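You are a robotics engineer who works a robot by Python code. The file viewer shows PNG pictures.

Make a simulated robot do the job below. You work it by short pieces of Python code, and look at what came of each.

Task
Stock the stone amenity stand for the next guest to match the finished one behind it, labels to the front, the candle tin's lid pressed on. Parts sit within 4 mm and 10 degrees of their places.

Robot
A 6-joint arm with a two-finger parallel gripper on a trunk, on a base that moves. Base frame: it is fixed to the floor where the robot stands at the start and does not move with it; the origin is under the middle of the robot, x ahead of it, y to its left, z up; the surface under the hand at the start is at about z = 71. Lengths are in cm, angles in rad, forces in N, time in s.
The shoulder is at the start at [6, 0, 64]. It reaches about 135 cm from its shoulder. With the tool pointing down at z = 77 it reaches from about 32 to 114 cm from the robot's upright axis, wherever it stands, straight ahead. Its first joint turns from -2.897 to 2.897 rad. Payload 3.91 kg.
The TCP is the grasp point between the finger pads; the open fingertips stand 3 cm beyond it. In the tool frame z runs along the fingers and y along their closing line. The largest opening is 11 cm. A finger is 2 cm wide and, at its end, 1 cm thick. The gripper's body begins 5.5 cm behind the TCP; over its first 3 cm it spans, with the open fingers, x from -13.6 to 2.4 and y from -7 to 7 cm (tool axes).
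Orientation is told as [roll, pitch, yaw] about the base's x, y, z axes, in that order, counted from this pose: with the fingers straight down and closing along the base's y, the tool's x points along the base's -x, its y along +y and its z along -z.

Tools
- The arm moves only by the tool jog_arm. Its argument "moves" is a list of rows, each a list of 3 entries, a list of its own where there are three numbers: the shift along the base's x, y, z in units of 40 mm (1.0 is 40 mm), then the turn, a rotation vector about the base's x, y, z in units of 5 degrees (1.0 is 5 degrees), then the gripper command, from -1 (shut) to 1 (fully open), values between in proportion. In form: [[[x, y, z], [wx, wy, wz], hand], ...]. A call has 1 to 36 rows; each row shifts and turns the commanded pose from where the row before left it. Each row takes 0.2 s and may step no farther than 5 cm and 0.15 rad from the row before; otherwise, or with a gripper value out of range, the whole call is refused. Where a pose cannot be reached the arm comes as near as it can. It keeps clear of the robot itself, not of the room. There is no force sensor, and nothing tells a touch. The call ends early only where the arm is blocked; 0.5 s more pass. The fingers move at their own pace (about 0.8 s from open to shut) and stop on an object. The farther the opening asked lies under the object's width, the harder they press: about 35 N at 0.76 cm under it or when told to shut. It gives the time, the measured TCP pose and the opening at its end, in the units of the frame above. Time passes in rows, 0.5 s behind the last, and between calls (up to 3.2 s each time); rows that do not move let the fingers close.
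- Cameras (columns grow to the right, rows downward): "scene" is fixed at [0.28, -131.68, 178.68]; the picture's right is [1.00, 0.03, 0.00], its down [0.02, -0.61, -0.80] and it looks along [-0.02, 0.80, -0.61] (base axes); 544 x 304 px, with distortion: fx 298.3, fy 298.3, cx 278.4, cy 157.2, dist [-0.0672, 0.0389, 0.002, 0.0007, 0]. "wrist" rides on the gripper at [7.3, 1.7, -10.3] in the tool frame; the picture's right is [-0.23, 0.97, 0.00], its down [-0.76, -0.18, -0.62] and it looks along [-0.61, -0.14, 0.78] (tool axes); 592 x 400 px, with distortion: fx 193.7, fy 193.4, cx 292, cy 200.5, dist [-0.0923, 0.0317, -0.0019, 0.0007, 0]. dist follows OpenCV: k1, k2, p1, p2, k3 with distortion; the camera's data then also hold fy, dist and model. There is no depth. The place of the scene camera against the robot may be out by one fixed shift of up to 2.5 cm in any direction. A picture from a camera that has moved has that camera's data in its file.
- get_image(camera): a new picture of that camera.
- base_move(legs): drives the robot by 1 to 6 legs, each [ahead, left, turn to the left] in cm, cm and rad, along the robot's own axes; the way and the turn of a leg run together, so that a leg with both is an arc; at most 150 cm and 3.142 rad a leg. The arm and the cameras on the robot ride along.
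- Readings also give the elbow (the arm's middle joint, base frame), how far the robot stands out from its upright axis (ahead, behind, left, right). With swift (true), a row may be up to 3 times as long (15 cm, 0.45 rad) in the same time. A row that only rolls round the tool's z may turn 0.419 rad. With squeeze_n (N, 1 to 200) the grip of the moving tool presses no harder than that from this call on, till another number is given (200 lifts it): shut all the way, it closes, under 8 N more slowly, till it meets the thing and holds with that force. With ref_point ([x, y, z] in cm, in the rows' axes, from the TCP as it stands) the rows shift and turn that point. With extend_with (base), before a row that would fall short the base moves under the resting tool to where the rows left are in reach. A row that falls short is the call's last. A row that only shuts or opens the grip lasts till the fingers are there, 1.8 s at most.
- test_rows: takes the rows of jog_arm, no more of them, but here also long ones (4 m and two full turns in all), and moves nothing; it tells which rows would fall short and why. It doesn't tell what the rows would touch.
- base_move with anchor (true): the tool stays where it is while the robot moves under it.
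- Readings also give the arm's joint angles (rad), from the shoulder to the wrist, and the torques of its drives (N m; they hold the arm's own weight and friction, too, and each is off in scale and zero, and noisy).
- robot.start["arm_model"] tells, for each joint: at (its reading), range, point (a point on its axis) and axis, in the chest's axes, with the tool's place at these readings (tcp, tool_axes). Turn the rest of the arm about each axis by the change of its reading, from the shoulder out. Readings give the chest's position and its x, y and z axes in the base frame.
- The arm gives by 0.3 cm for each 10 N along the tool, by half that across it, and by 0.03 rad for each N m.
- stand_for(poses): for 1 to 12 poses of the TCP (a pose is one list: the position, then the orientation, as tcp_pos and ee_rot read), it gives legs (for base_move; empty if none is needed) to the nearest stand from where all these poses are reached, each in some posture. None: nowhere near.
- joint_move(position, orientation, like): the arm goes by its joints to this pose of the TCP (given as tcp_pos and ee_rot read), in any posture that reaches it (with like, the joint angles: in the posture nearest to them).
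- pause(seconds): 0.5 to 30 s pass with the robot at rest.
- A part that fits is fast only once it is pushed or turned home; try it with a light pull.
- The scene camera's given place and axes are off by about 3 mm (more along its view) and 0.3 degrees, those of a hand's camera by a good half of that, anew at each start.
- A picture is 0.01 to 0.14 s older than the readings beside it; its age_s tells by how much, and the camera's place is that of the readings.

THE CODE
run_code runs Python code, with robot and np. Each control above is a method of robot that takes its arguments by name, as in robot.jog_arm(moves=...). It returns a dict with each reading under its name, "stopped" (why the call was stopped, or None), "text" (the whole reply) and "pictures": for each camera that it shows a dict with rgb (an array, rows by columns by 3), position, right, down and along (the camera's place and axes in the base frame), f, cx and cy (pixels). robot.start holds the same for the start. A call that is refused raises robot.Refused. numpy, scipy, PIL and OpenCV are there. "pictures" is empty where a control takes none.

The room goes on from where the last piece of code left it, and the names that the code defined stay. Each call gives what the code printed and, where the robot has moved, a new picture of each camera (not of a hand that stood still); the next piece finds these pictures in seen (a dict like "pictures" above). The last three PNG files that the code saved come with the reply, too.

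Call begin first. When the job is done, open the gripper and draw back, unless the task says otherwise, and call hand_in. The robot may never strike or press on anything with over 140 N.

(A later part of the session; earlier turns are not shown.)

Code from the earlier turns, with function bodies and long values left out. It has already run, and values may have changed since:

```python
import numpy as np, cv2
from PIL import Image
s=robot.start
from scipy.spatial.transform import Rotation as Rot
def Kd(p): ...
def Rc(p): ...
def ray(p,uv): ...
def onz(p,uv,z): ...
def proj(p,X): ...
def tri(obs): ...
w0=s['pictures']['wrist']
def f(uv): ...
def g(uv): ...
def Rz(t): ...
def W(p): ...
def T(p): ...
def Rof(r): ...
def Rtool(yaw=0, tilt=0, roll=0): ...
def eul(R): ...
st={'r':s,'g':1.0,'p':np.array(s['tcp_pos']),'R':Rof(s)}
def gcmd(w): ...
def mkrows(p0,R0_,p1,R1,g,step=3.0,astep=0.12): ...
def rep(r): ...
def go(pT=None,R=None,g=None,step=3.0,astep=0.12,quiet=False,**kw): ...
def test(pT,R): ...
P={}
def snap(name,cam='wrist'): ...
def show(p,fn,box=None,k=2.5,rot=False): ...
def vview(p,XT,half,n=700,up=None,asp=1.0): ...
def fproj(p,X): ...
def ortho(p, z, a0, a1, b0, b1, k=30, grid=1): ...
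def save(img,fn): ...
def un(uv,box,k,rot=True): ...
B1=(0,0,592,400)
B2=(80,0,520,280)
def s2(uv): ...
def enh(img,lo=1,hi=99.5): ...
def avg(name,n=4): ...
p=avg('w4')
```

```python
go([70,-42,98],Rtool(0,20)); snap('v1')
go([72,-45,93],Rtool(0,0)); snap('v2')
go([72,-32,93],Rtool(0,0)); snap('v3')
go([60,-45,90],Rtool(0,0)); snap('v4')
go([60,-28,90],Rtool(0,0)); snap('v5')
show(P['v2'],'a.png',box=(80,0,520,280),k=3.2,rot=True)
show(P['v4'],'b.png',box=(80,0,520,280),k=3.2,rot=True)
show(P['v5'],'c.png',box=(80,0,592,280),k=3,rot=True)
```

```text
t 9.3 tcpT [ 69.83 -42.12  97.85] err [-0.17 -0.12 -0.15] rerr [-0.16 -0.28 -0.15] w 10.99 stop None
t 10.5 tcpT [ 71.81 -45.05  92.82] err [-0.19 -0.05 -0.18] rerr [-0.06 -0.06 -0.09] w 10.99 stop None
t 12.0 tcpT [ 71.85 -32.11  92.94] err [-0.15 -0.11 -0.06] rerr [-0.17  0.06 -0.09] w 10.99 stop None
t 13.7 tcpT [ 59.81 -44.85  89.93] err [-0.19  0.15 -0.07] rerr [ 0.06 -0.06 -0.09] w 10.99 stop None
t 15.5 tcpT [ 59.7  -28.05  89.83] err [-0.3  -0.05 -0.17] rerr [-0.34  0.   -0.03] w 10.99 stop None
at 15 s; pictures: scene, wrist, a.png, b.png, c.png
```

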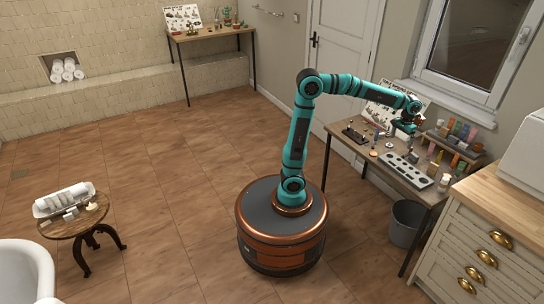

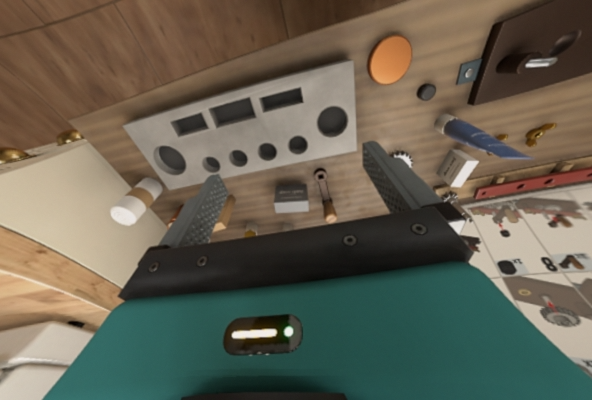

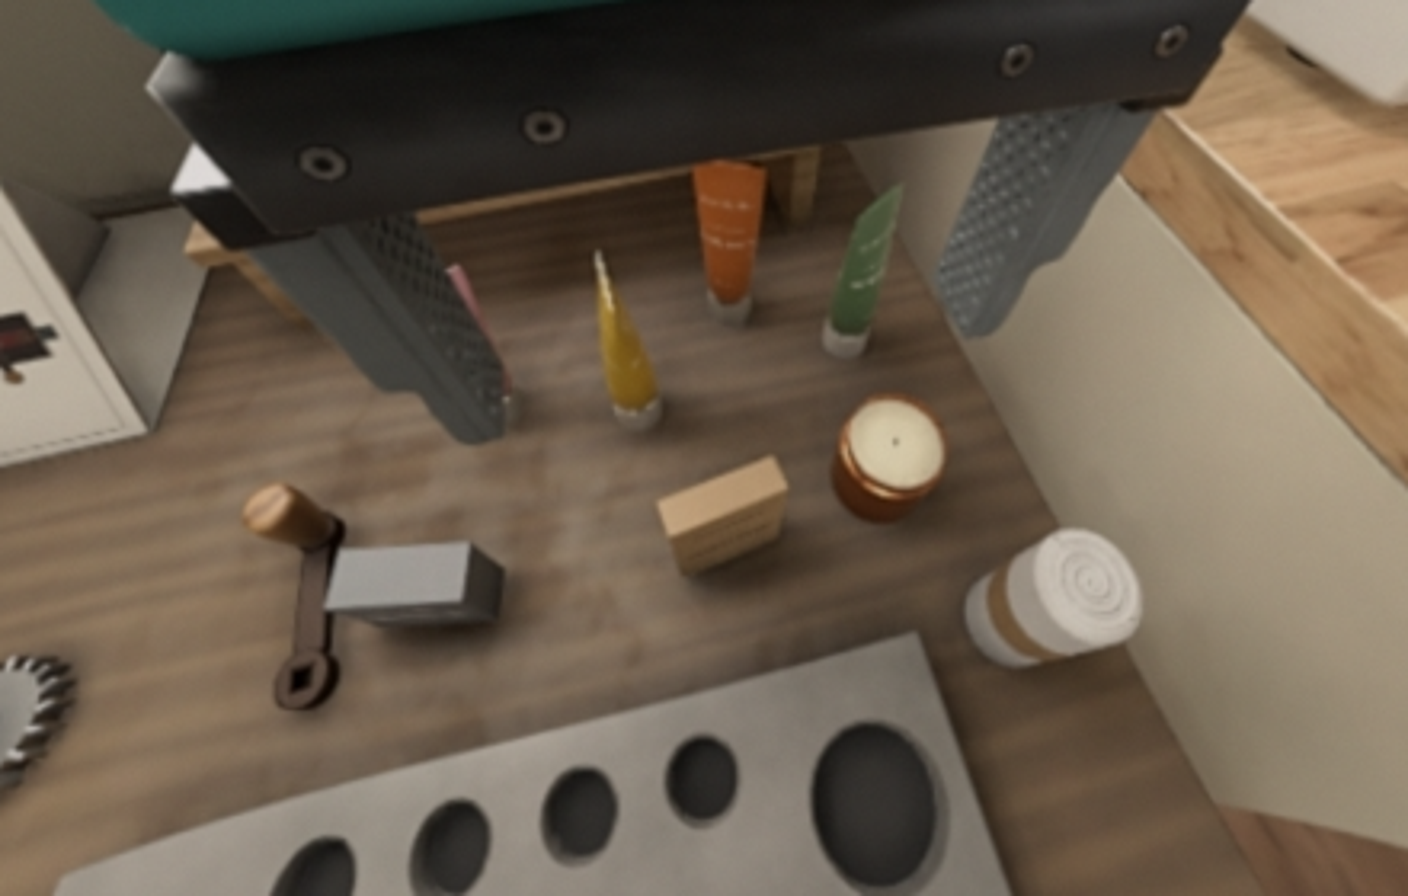

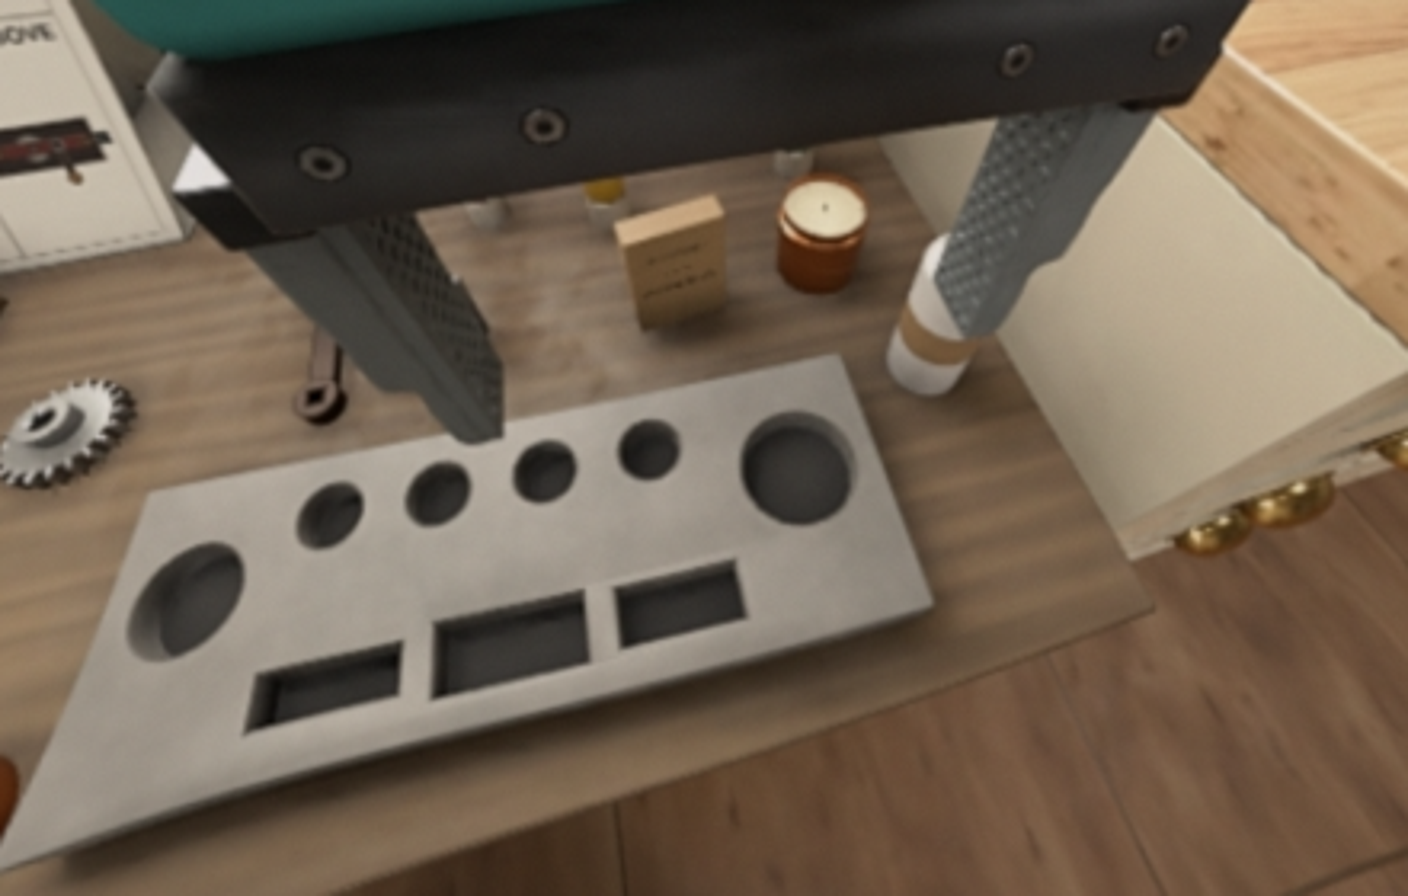

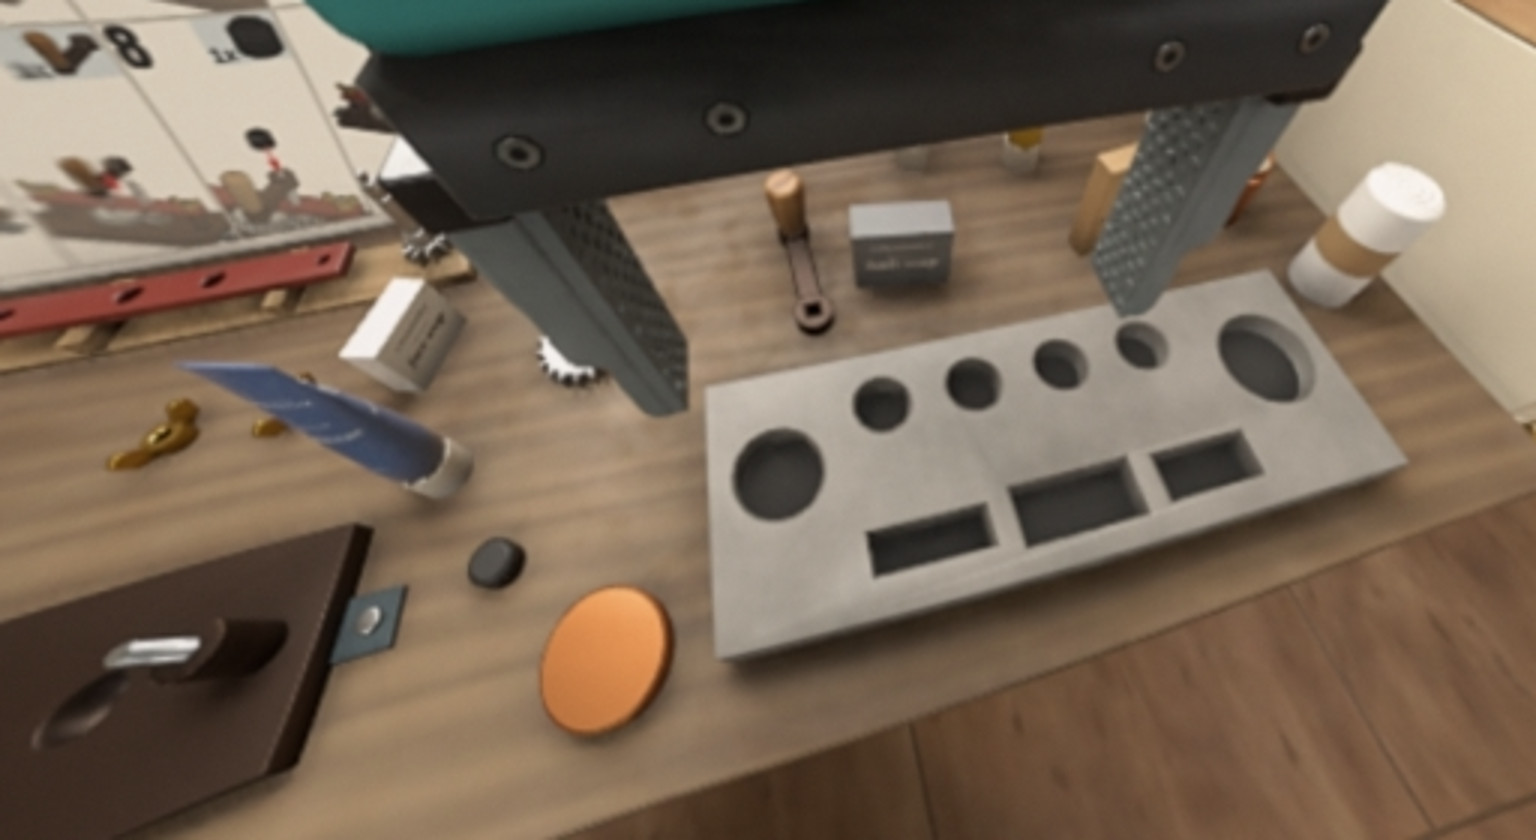

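```python
go([60,-36,91],Rtool(45,0)); snap('y1')
go([59,-33,91],Rtool(90,0)); snap('y2')
go([58,-35,91],Rtool(150,0)); snap('y3')
go([59,-35,91],Rtool(20,0)); snap('y4')
go([59,-36,91],Rtool(-45,0)); snap('y5')
go([59,-38,91],Rtool(-90,0)); snap('y6')
go([61,-36,84],Rtool(0,0)); snap('y7')
save(np.vstack([ortho(P[k],73.5,52,68,-54,-17,k=30,grid=0) for k in ['y7','y2','y6']]),'a.png')
save(ortho(P['y7'],73.5,52,68,-54,-17,k=40),'b.png')
```

```text
t 17.4 tcpT [ 59.86 -35.7   90.89] err [-0.14  0.3  -0.11] rerr [ 0.16 -0.24  0.06] w 10.99 stop None
t 19.4 tcpT [ 58.95 -32.85  91.05] err [-0.05  0.15  0.05] rerr [ 0.17 -0.17 -0.14] w 10.99 stop None
t 21.5 tcpT [ 58.18 -34.56  90.89] err [ 0.18  0.44 -0.11] rerr [-0.09  0.48 -7.71] w 10.99 stop None
t 25.9 tcpT [ 59.12 -34.66  91.02] err [0.12 0.34 0.02] rerr [ 0.49 -0.04 -7.83] w 10.99 stop None
t 28.5 tcpT [ 59.16 -35.56  91.02] err [0.16 0.44 0.02] rerr [ 0.31 -0.27 -8.03] w 10.99 stop None
t 30.4 tcpT [ 59.09 -37.77  91.04] err [0.09 0.23 0.04] rerr [-0.15 -0.51 -7.78] w 10.99 stop None
t 33.7 tcpT [ 61.35 -35.61  84.18] err [0.35 0.39 0.18] rerr [ 0.42  0.2  -8.11] w 10.99 stop None
at 34 s; pictures: scene, wrist, a.png, b.png
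```

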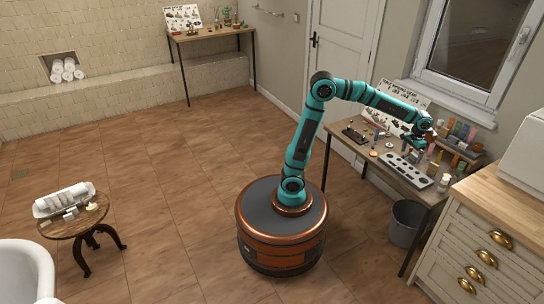

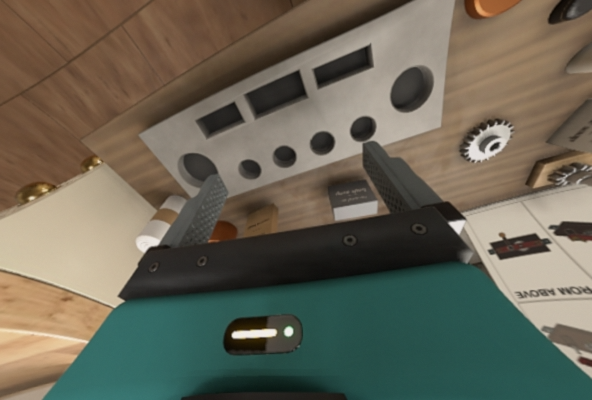

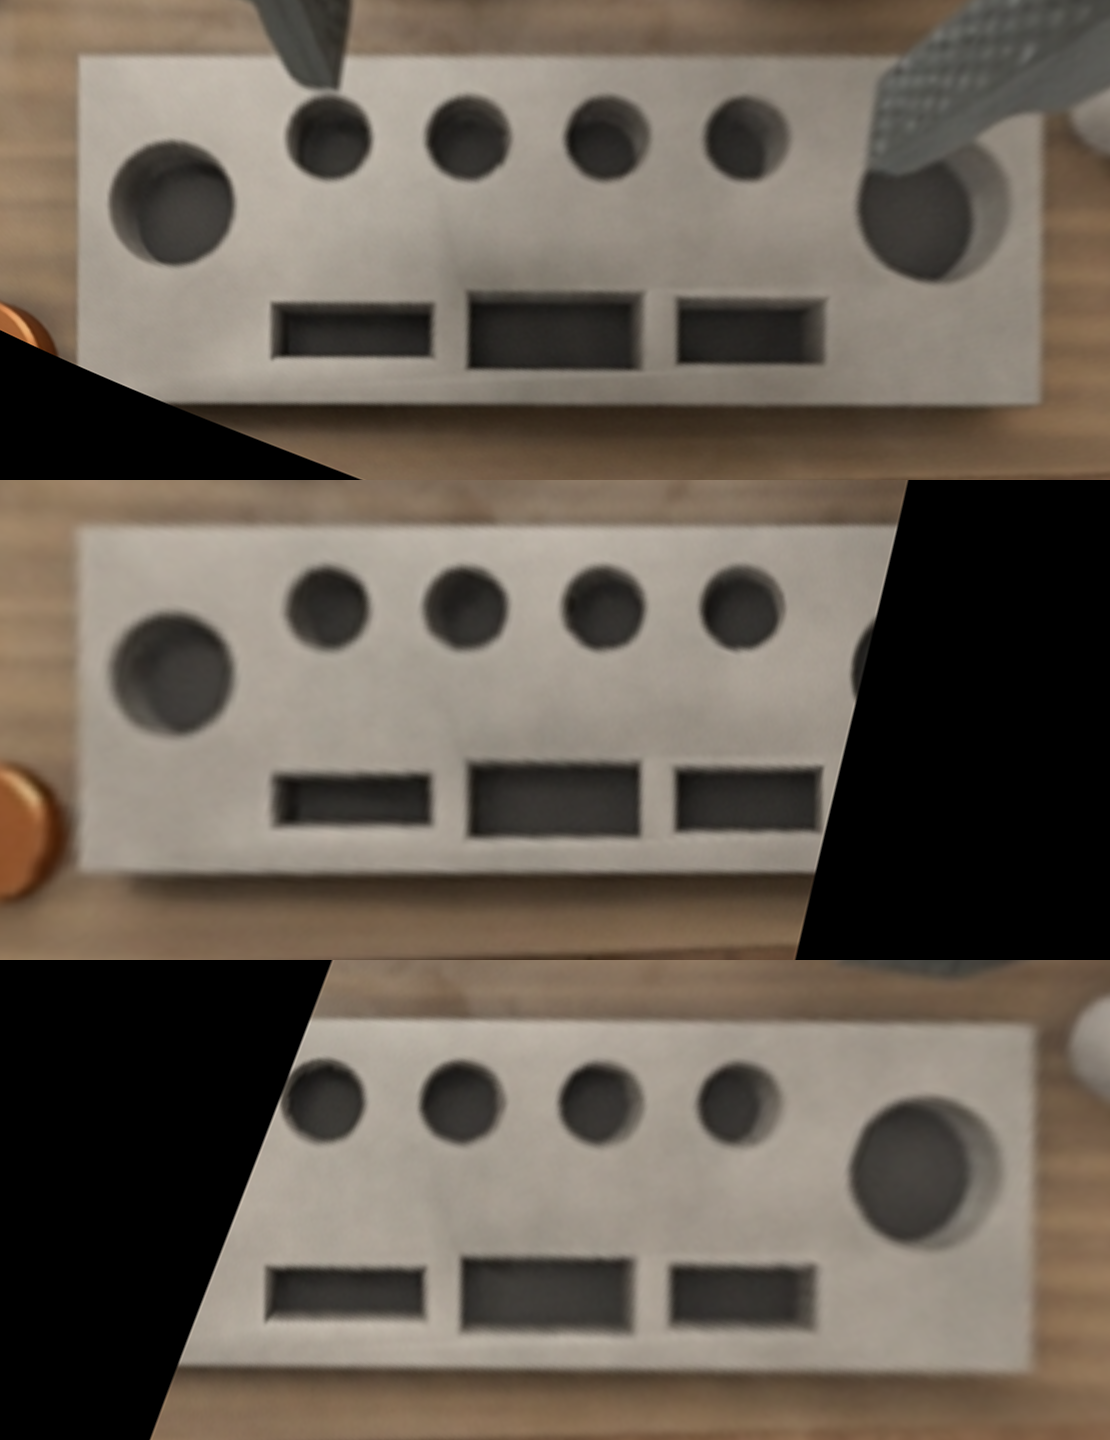

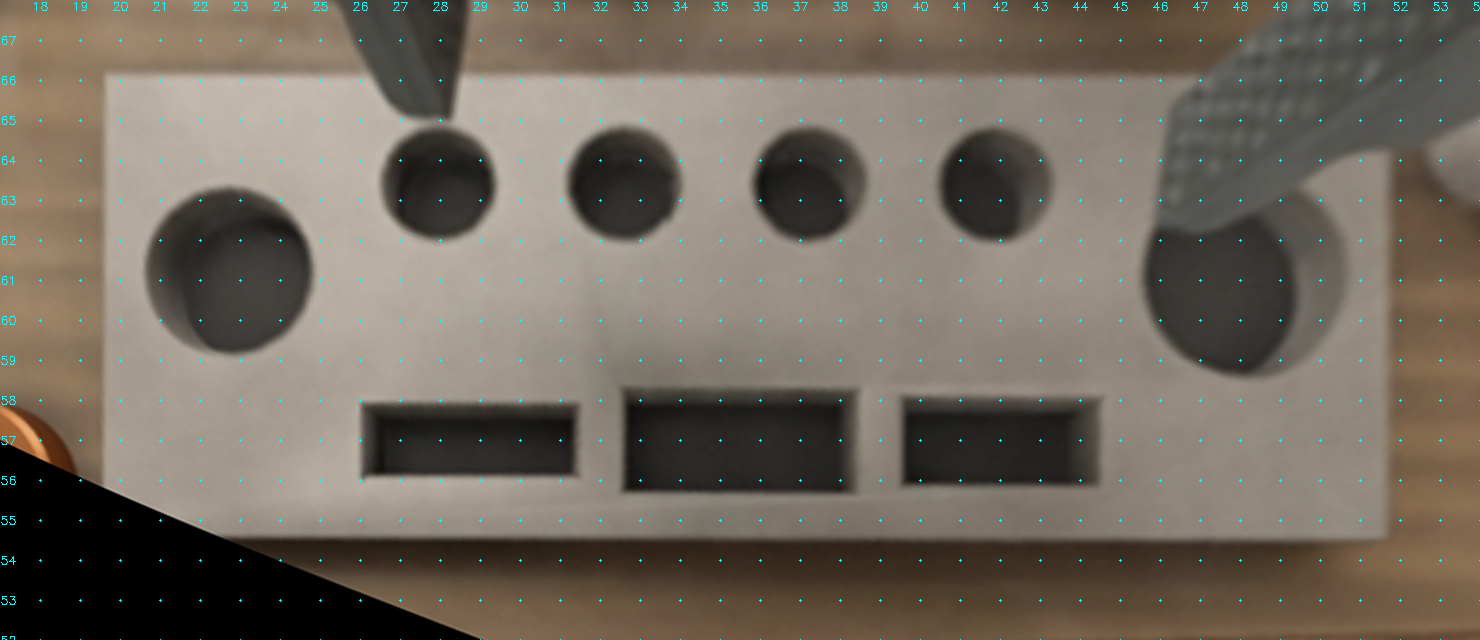

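```python
from scipy.optimize import least_squares
from scipy.ndimage import map_coordinates, gaussian_filter
# resync
st['R']=Rz(np.radians(-7.9))@st['R']; st['p']=st['p']+W([0.18,0.36,0.02])
# nominal mount
cm_t=np.array([7.3,1.7,-10.3])
Rm=Rc(w0)@Rof(s)      # rows: cam axes in tool frame
print(Rm, (w0['position']-np.array(s['tcp_pos']))@Rof(s))
tm=(w0['position']-np.array(s['tcp_pos']))@Rof(s)
def adj(p,d):
    # d: 3 shift (tool axes), 3 rot (deg, tool axes) about the camera centre
    Rt=Rc(p).T@Rm
    q=dict(p);q['position']=np.array(p['position'])+Rt@d[:3]
    dR=Rot.from_rotvec(Rt@np.radians(d[3:])).as_matrix()
    q['right'],q['down'],q['along']=Rc(p)@dR.T
    return q
# gripper mask (fully open), in wrist pixels
def mkmask():
    m=np.zeros((400,592),np.uint8)
    cv2.fillPoly(m,[np.array([(0,400),(30,395),(112,295),(140,245),(158,238),(182,198),(214,168),(234,188),(218,238),(385,210),(356,165),(357,136),(388,138),(444,196),(468,200),(482,260),(592,372),(592,400)])],1)
    return m
MASK=mkmask()
def circ(c,r,z,n=24):
    t=np.arange(n)*2*np.pi/n
    return np.c_[c[0]+r*np.cos(t),c[1]+r*np.sin(t),np.full(n,z)],np.c_[np.cos(t),np.sin(t),np.zeros(n)]
def rect(c,ha,hb,z,na=3,nb=8):
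    X=[];N=[]
    for sg in(1,-1):
        for t in np.linspace(-.8,.8,nb): X.append([c[0]+sg*ha,c[1]+t*hb,z]);N.append([sg,0,0])
        for t in np.linspace(-.6,.6,na): X.append([c[0]+t*ha,c[1]+sg*hb,z]);N.append([0,sg,0])
    return np.array(X),np.array(N,float)
# x: a0,b0,th,z, ha,hb, tubes a, b1, pitch, r, towel a,b,r, tin a,b,r, slots a, (b,ha,hb)x3
x0=np.array([60.35,-35.65,0,73.5, 5.8,16.05, 3.05,7.7,4.65,1.42, .9,12.9,2.08, .8,-12.5,2.54, -3.35, 6.9,.92,2.72, .15,1.3,2.95, -6.4,1.1,2.5])
def standmodel(x):
    z=x[3];L=[]
    X,N=rect((0,0),x[4],x[5],z,8,20);L.append((X,-N))
    for i in range(4): L.append(circ((x[6],x[7]-i*x[8]),x[9],z,16))
    L.append(circ(x[10:12],x[12],z));L.append(circ(x[13:15],x[15],z))
    for i in range(3): L.append(rect((x[16],x[17+3*i]),x[18+3*i],x[19+3*i],z))
    X=np.vstack([l[0] for l in L]);N=np.vstack([l[1] for l in L]);R=Rz(np.radians(x[2]))
    return W(X@R.T+[x[0],x[1],0]),W(N@R.T)   # N points to the bright (top face) side
def findedges(p,X,N,rng=3.0,mask=None,sign=1,thr=4,img=None):
    if mask is None: mask=MASK
    g=gaussian_filter(p['rgb'].astype(float).mean(2),0.5) if img is None else img
    uv=fproj(p,X);tn=np.cross(N,[0,0,1.]);t2=fproj(p,X+0.02*tn)-uv;n2=fproj(p,X+.02*N)-uv
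    n=np.c_[-t2[:,1],t2[:,0]];n/=np.linalg.norm(n,axis=1,keepdims=True)+1e-12;n*=np.sign((n*n2).sum(1))[:,None]
    ss=np.arange(-rng-.5,rng+.51,.1)
    pts=uv[:,None]+ss[None,:,None]*n[:,None]
    ok=(pts[...,0].min(1)>1)&(pts[...,0].max(1)<590)&(pts[...,1].min(1)>1)&(pts[...,1].max(1)<398)
    ok&=map_coordinates(mask,[uv[:,1],uv[:,0]],order=0,mode='nearest')==0
    I=map_coordinates(g,[pts[...,1],pts[...,0]],order=3,mode='nearest')
    G=sign*(I[:,10:]-I[:,:-10]);k=G.argmax(1);sm=ss[5:-5][k]
    ok&=(k>0)&(k<G.shape[1]-1)&(G.max(1)>thr)
    return uv+sm[:,None]*n,n,ok
names=['w0','w1','v3','v4','v5','y1','y2','y3','y4','y5','y6','y7','v2']
def fitall(x,dc,dv,rng):
    X,N=standmodel(x);E=[findedges(adj(P[k],dc+dv[i]),X,N,rng) for i,k in enumerate(names)]
    def res(v):
        x=v[:len(x0)];dc=v[len(x0):len(x0)+6];dv=v[len(x0)+6:].reshape(-1,6);X,_=standmodel(x);out=[]
        for i,k in enumerate(names):
            e,n,ok=E[i];r=((fproj(adj(P[k],dc+dv[i]),X[ok])-e[ok])*n[ok]).sum(1)/0.4
            out.append(np.sign(r)*np.sqrt(np.log1p(r*r)))
        out.append((dv/np.array([.06,.06,.06,.15,.15,.15])).ravel());out.append(dc/np.array([.2,.2,.2,.2,.2,.2]))
        return np.concatenate(out)
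    o=least_squares(res,np.r_[x,dc,dv.ravel()],max_nfev=12);v=o.x
    print('cost',o.cost,[e[2].sum() for e in E])
    return v[:len(x0)],v[len(x0):len(x0)+6],v[len(x0)+6:].reshape(-1,6)
xs,dc,dv=x0.copy(),np.zeros(6),np.zeros((len(names),6))
for rng in(4,2,1.2):
    xs,dc,dv=fitall(xs,dc,dv,rng)
print(xs);print(dc);print(dv)
```

```text
[[-0.23  0.97  0.  ]
 [-0.76 -0.18 -0.62]
 [-0.61 -0.14  0.78]] [  7.3    1.86 -10.23]
cost 304.6825786923077 [np.int64(233), np.int64(233), np.int64(138), np.int64(229), np.int64(227), np.int64(217), np.int64(188), np.int64(190), np.int64(220), np.int64(215), np.int64(193), np.int64(216), np.int64(94)]
cost 262.5691980393048 [np.int64(233), np.int64(232), np.int64(140), np.int64(230), np.int64(227), np.int64(220), np.int64(198), np.int64(203), np.int64(220), np.int64(215), np.int64(193), np.int64(216), np.int64(94)]
cost 239.92058870922963 [np.int64(233), np.int64(233), np.int64(136), np.int64(230), np.int64(227), np.int64(219), np.int64(198), np.int64(200), np.int64(221), np.int64(215), np.int64(193), np.int64(216), np.int64(96)]
[ 60.4  -35.41  -0.12  73.58   5.77  15.94   3.04   7.62   4.61   1.38   0.84  12.83   2.06   0.83 -12.42   2.53  -3.34   6.83   0.88   2.66   0.1
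   1.28   2.88  -6.38   1.08   2.43]
[-0.    0.16 -0.01 -0.13 -0.07 -0.14]
[[-0.01 -0.01  0.01 -0.03 -0.01 -0.12]
 [-0.01 -0.01  0.01 -0.04 -0.06  0.03]
 [ 0.    0.01  0.01  0.11  0.06  0.08]
 [ 0.01  0.02 -0.13 -0.05 -0.17  0.05]
 [-0.03  0.04  0.02  0.    0.01 -0.1 ]
 [ 0.02  0.02 -0.09 -0.01  0.02  0.06]
 [-0.04  0.05 -0.05 -0.1  -0.13  0.32]
 [ 0.04 -0.04  0.03  0.03  0.04  0.15]
 [ 0.02 -0.02 -0.02 -0.    0.01  0.01]
 [-0.    0.02 -0.03 -0.06  0.02 -0.28]
 [-0.01 -0.01  0.07  0.1   0.08 -0.26]
 [-0.03 -0.02  0.08 -0.01 -0.    0.05]
 [ 0.03 -0.02  0.1  -0.02  0.07 -0.06]]
at 34 s; pictures: none, as the robot has not moved
```

```python
DC=dc.copy()
def snap(name,cam='wrist'):
    r=robot.get_image(camera=cam); p=r['pictures'][cam]
    if cam=='wrist':
        p=adj(p,DC); p['tcp']=np.array(st['r']['tcp_pos']);p['Rt']=Rof(st['r']);p['w']=st['r']['grip_width']
    P[name]=p; return p
for k in list(P):
    if k[0] in 'wvy': P[k]=adj(P[k],DC+(dv[names.index(k)] if k in names else 0))
def go(pT=None,R=None,g=None,step=3.0,astep=0.12,quiet=False,**kw):
    p1=st['p'] if pT is None else W(pT); R1=st['R'] if R is None else R
    if g is not None: st['g']=g
    rows=mkrows(st['p'],st['R'],p1,R1,st['g'],step,astep)
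    for i in range(0,len(rows),36):
        t=robot.test_rows(moves=rows[i:i+36])['text']
        if 'every row is in reach' not in t: print(t); raise RuntimeError('reach')
        r=robot.jog_arm(moves=rows[i:i+36],**kw); st['r']=r
        if r['stopped'] or 'short' in r['text']:
            print('STOPPED',r['text']); st['p']=np.array(r['tcp_pos']); st['R']=Rof(r); raise RuntimeError('stopped')
    st['p']=np.array(p1);st['R']=R1
    if not quiet: rep(r)
    return r
def chk(r): print((r['pictures']['wrist']['position']-np.array(r['tcp_pos']))@Rof(r), np.degrees(Rot.from_matrix((Rc(r['pictures']['wrist'])@Rof(r)).T@Rm).as_rotvec()))
chk(go([60,-30,92],Rtool(0,0)))
chk(go([60,-14,91],Rtool(0,0)));snap('l1')
chk(go([71,-8,91],Rtool(0,0)));snap('l2')
chk(go([66,-9,92],Rtool(70,0)));snap('l3')
show(P['l1'],'a.png',box=(80,0,520,280),k=3.2,rot=True)
show(P['l2'],'b.png',box=(80,0,520,280),k=3.2,rot=True)
show(P['l3'],'c.png',box=(80,0,520,280),k=3.2,rot=True)
```

```text
t 35.2 tcpT [ 60.22 -29.86  91.89] err [ 0.22  0.14 -0.11] rerr [ 0.29 -0.23  0.02] w 10.99 stop None
Traceback (most recent call last):
  File "code11", line 24, in <module>
    chk(go([60,-30,92],Rtool(0,0)))
    ~~~^^^^^^^^^^^^^^^^^^^^^^^^^^^^
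  File "code11", line 23, in chk
    def chk(r): print((r['pictures']['wrist']['position']-np.array(r['tcp_pos']))@Rof(r), np.degrees(Rot.from_matrix((Rc(r['pictures']['wrist'])@Rof(r)).T@Rm).as_rotvec()))
                       ~~~~~~~~~~~~~^^^^^^^^^
KeyError: 'wrist'
at 35 s; pictures: scene, wrist
```

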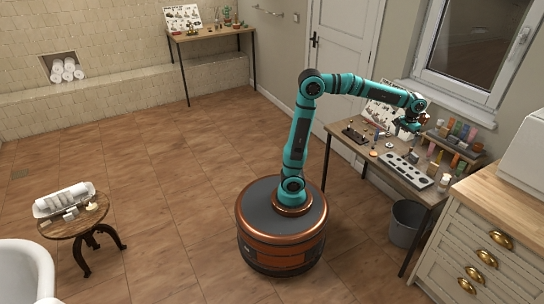

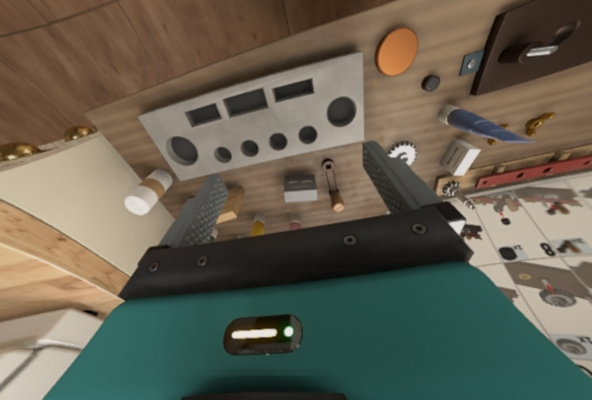

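```python
def chk():
    r=st['r'];q=robot.get_image(camera='wrist');p=q['pictures']['wrist']
    print((p['position']-np.array(r['tcp_pos']))@Rof(r), np.degrees(Rot.from_matrix((Rc(p)@Rof(r)).T@Rm).as_rotvec()),[k for k in q])
chk()
go([60,-14,91],Rtool(0,0));snap('l1');chk()
go([69,-8,91],Rtool(0,0));snap('l2');chk()
go([66,-9,92],Rtool(70,0));snap('l3');chk()
show(P['l1'],'a.png',box=(80,0,520,280),k=3.2,rot=True)
show(P['l2'],'b.png',box=(80,0,520,280),k=3.2,rot=True)
show(P['l3'],'c.png',box=(80,0,520,280),k=3.2,rot=True)
```

```text
[  7.28   1.72 -10.32] [-0.02  0.09 -0.24] ['stopped', 'text', 'taken', 'pictures']
t 36.9 tcpT [ 60.12 -13.81  90.83] err [ 0.12  0.19 -0.17] rerr [ 0.   -0.17  0.08] w 10.99 stop None
[  7.12   1.84 -10.33] [-0.2   0.18 -0.2 ] ['stopped', 'text', 'taken', 'pictures']
t 38.8 tcpT [68.9  -7.76 90.79] err [-0.1   0.24 -0.21] rerr [ 0.57 -0.11  0.14] w 10.99 stop None
[  7.11   1.77 -10.31] [ 0.07  0.13 -0.13] ['stopped', 'text', 'taken', 'pictures']
t 41.7 tcpT [66.04 -8.82 91.85] err [ 0.04  0.18 -0.15] rerr [ 0.38  0.53 -0.13] w 10.99 stop None
[  7.23   1.73 -10.4 ] [ 0.13  0.18 -0.21] ['stopped', 'text', 'taken', 'pictures']
at 42 s; pictures: scene, wrist, a.png, b.png, c.png
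```

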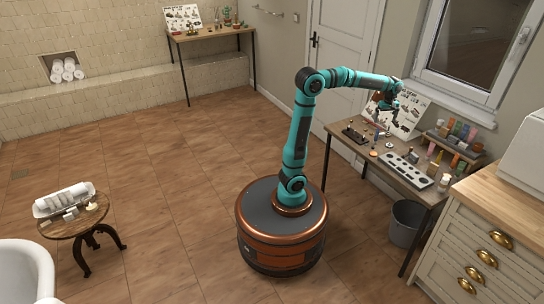

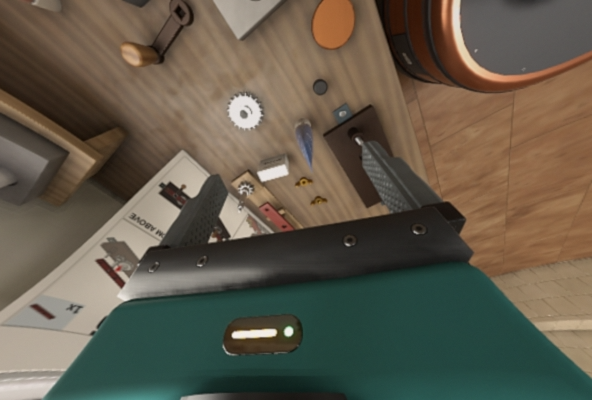

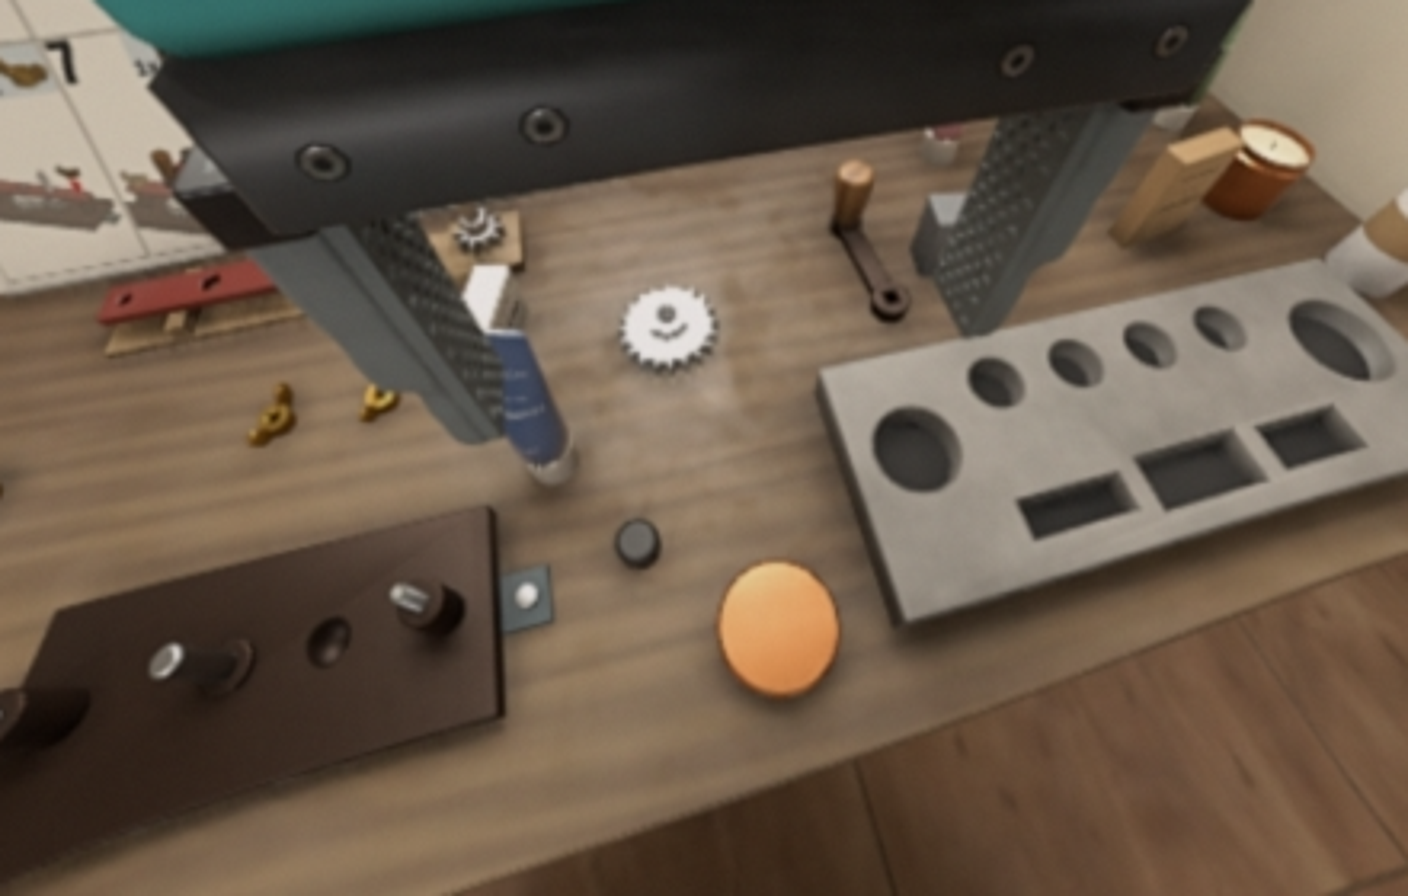

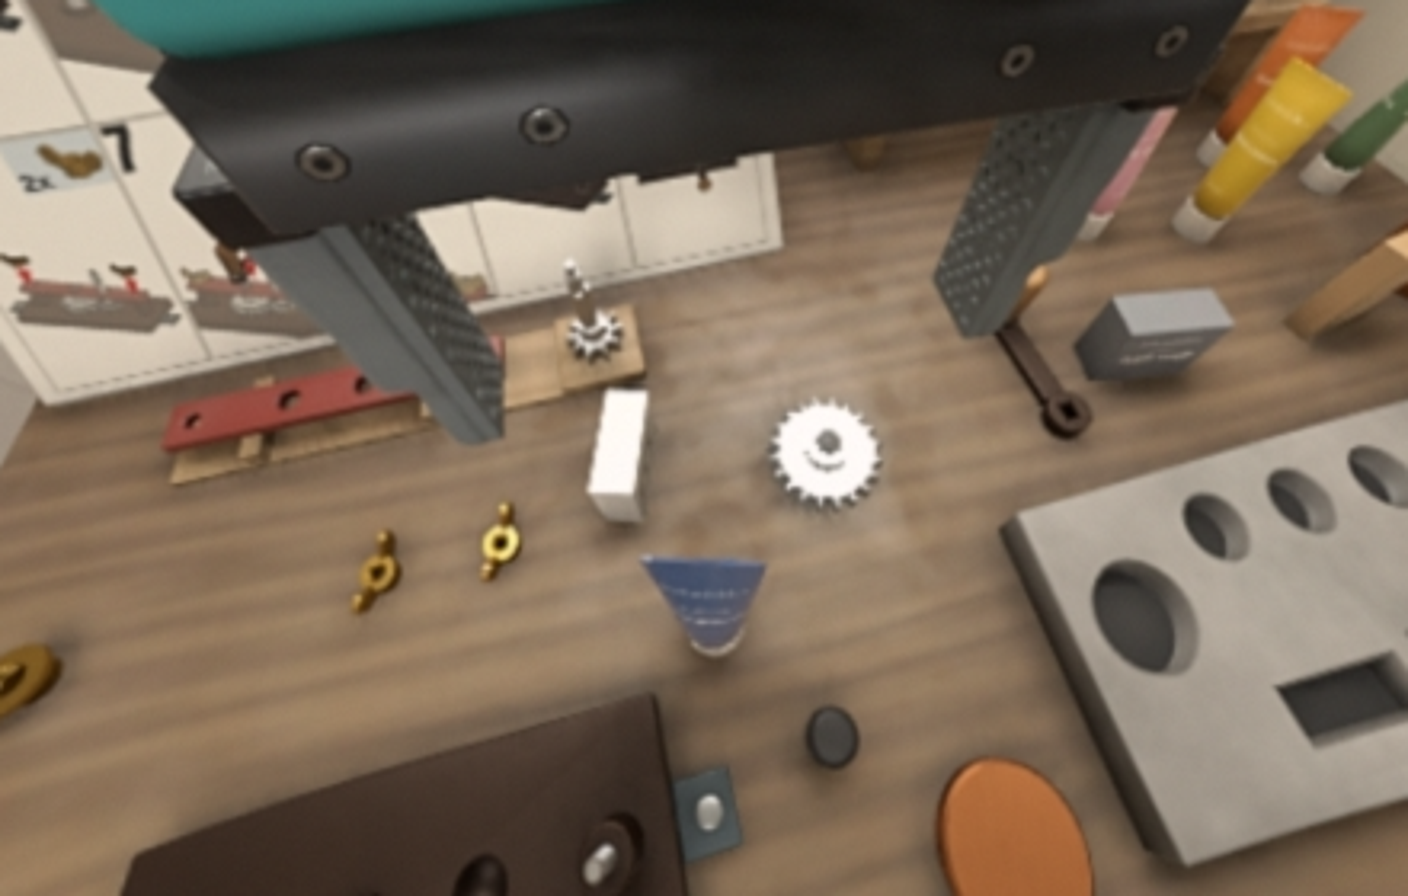

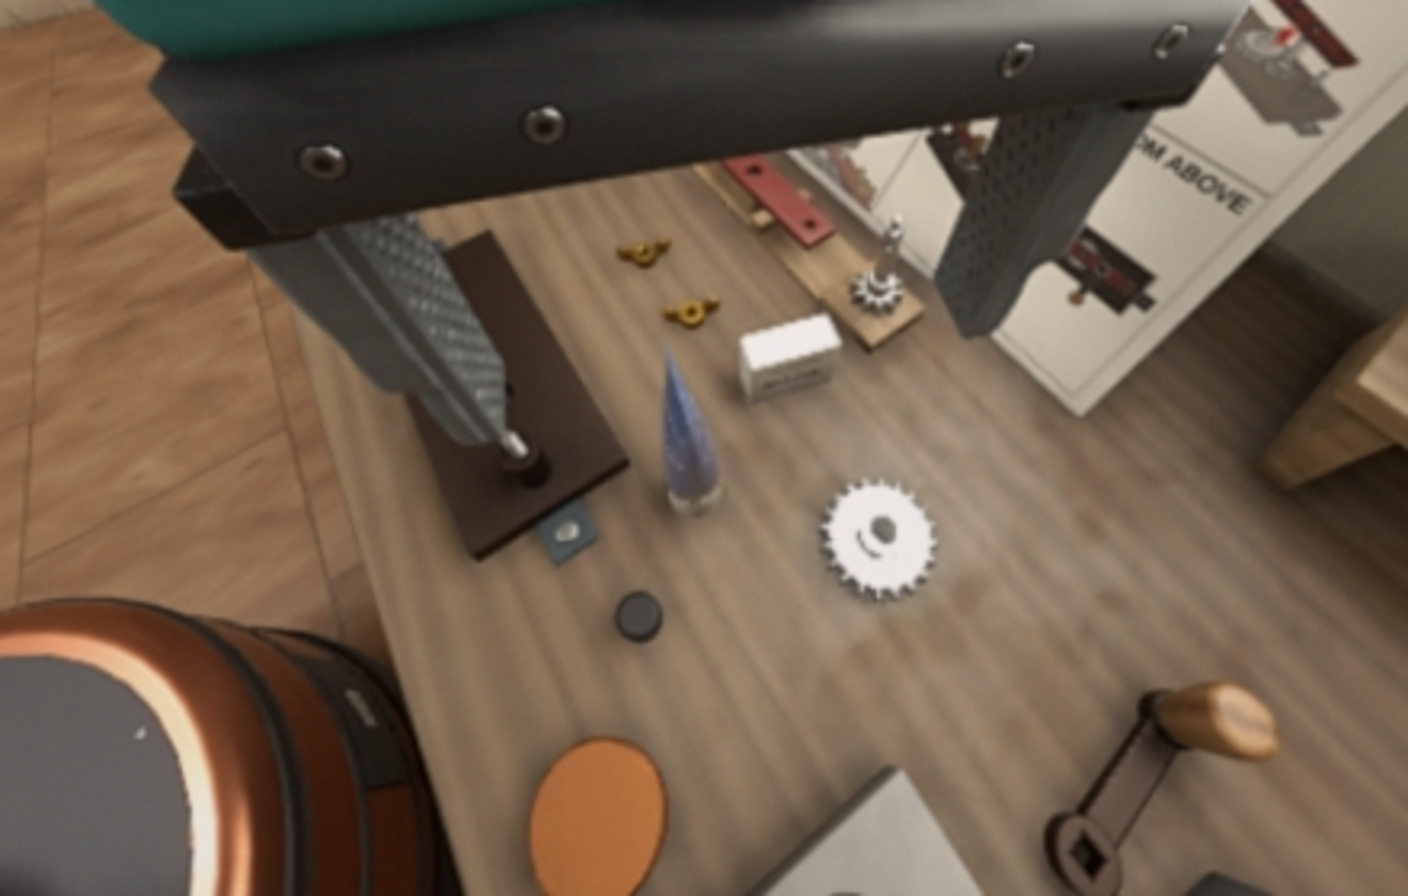

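```python
B3=(80,0,592,280)
U={'v2':(B2,3.2),'v4':(B2,3.2),'v5':(B3,3),'l1':(B2,3.2),'l2':(B2,3.2),'l3':(B2,3.2),'w1':(B1,2.5),'w2':(B2,3.4)}
def tr(n,**o):
    X,e=tri([(P[k],un(uv,*U[k])) for k,uv in o.items()]);print(n,T(X),np.abs(e).max());return T(X)
tr('white ++',l2=(607,390),l3=(826,315),v5=(393,279))
tr('white +-',l2=(648,391),l3=(841,345),v5=(426,283))
tr('white --',l2=(634,490),l3=(750,372),v5=(378,357))
tr('white -+',l2=(588,490),l3=(740,340),v5=(339,355))
tr('white bottom --',l2=(641,520),l3=(752,402),v5=(420,391))
tr('grey ++',v2=(340,549),v5=(850,206),l2=(1112,294),w2=(665,840))
tr('grey +-',v2=(469,542),v5=(948,200),l2=(1214,291),w2=(779,826))
tr('grey --',v2=(459,595),v5=(952,231),l2=(1233,323),w2=(784,873))
tr('grey -+',v2=(325,607),v5=(852,237),l2=(1131,333),w2=(658,891))
tr('tan ++',v2=(657,502),v4=(615,224),w2=(945,752))
tr('tan +-',v2=(772,457),v4=(714,196),w2=(1036,707))
tr('tan --',v2=(787,487),v4=(725,213),w2=(1055,730))
tr('tan -+',v2=(669,535),v4=(621,246),w2=(963,777))
tr('tan bot -+',v2=(688,576),v4=(642,331),w2=(975,892))
tr('wick',v2=(895,441),v4=(825,207),w2=(1140,710),l1=(1273,146))
tr('towel',v2=(1092,584),v5=(1403,192),w2=(1358,772))
tr('blue l',l2=(642,556),v5=(178,364))
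tr('blue r',l2=(767,562),l1=(527,331),v5=(272,367))
tr('orange l',v2=(693,163),w2=(918,491))
tr('orange r',v2=(767,167),w2=(974,491))
tr('green l',v2=(858,222),w2=(1050,510))
tr('green r',v2=(902,184),w2=(1078,485))
tr('pink r',v2=(460,265),w2=(767,570))
tr('crank',v2=(272,505),v5=(784,182),l1=(853,172),l3=(1245,718))
tr('shaft',l2=(570,266),l3=(897,220))
tr('counter corner',w1=(1232,627),v4=(1408,345))
tr('table corner',v4=(1154,607),w1=(1045,717))
tr('poster',l2=(783,245),l3=(1080,415),v2=(145,432))
for k,uvs,z in [('v2',[(1123,178),(1408,490)],88),('v2',[(1165,112),(1408,335)],90),('v2',[(960,335),(1215,800)],71),('v4',[(1003,340),(1125,560)],71),('w1',[(1060,432),(1232,627)],90)]:
    print(k,z,T(onz(P[k],[un(u,*U[k]) for u in uvs],z)))
```

```text
white ++ [75.22 -3.16 75.47] 0.4
white +- [74.8  -4.91 75.27] 0.9
white -- [70.37 -3.7  75.3 ] 1.3
white -+ [70.82 -1.9  75.45] 0.6
white bottom -- [70.37 -3.52 71.54] 0.9
grey ++ [ 74.16 -28.37  76.02] 0.4
grey +- [ 73.2  -33.78  76.13] 0.7
grey -- [ 71.26 -33.48  75.98] 0.8
grey -+ [ 72.01 -28.04  75.96] 0.8
tan ++ [ 72.52 -41.88  78.51] 0.4
tan +- [ 73.14 -46.77  78.69] 0.8
tan -- [ 71.86 -47.    78.66] 0.5
tan -+ [ 71.17 -42.09  78.49] 0.5
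tan bot -+ [ 71.02 -42.24  71.4 ] 1.2
wick [ 73.58 -52.9   75.74] 0.9
towel [ 65.77 -56.31  79.57] 2.0
blue l [65.95 -4.35 83.27] 0.9
blue r [65.01 -7.57 83.42] 1.0
orange l [ 84.88 -45.96  84.2 ] 0.4
orange r [ 84.29 -49.3   83.71] 0.2
green l [ 79.7  -51.79  84.41] 0.1
green r [ 81.3  -54.52  84.37] 0.7
pink r [ 82.02 -35.71  83.42] 0.2
crank [ 76.9  -24.87  75.82] 1.1
shaft [79.58 -2.62 79.48] 0.5
counter corner [ 54.9  -69.39  82.93] 38.3
table corner [ 52.27 -63.48  67.45] 0.5
poster [ 84.28 -14.2   71.88] 0.7
v2 88 [[ 76.68 -60.28  88.  ]
 [ 65.27 -60.63  88.  ]]
v2 90 [[ 77.67 -61.63  90.  ]
 [ 68.34 -61.96  90.  ]]
v2 71 [[ 80.34 -60.95  71.  ]
 [ 57.81 -61.49  71.  ]]
v4 71 [[ 65.97 -61.3   71.  ]
 [ 54.28 -61.21  71.  ]]
w1 90 [[ 68.37 -62.98  90.  ]
 [ 51.66 -62.95  90.  ]]
at 42 s; pictures: none, as the robot has not moved
```

```python
st['p']=st['p']+W([0.05,0.17,-0.15])
go([66,-30,94],Rtool(0,0),quiet=True)
go([74,-46,93],Rtool(-80,0));snap('r1')
show(snap('s3','scene'),'c.png',box=(370,70,510,200),k=7)
go([78,-50,92],Rtool(-20,0));snap('r2')
show(P['r1'],'a.png',box=(80,0,520,280),k=3.2,rot=True)
show(P['r2'],'b.png',box=(80,0,520,280),k=3.2,rot=True)
```

```text
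t 48.1 tcpT [ 73.94 -46.29  92.99] err [-0.06 -0.29 -0.01] rerr [-0.07 -0.59 -0.07] w 10.99 stop None
t 50.4 tcpT [ 77.94 -50.29  92.11] err [-0.06 -0.29  0.11] rerr [ 0.18 -0.19  0.26] w 10.99 stop None
at 50 s; pictures: scene, wrist, c.png, a.png, b.png
```

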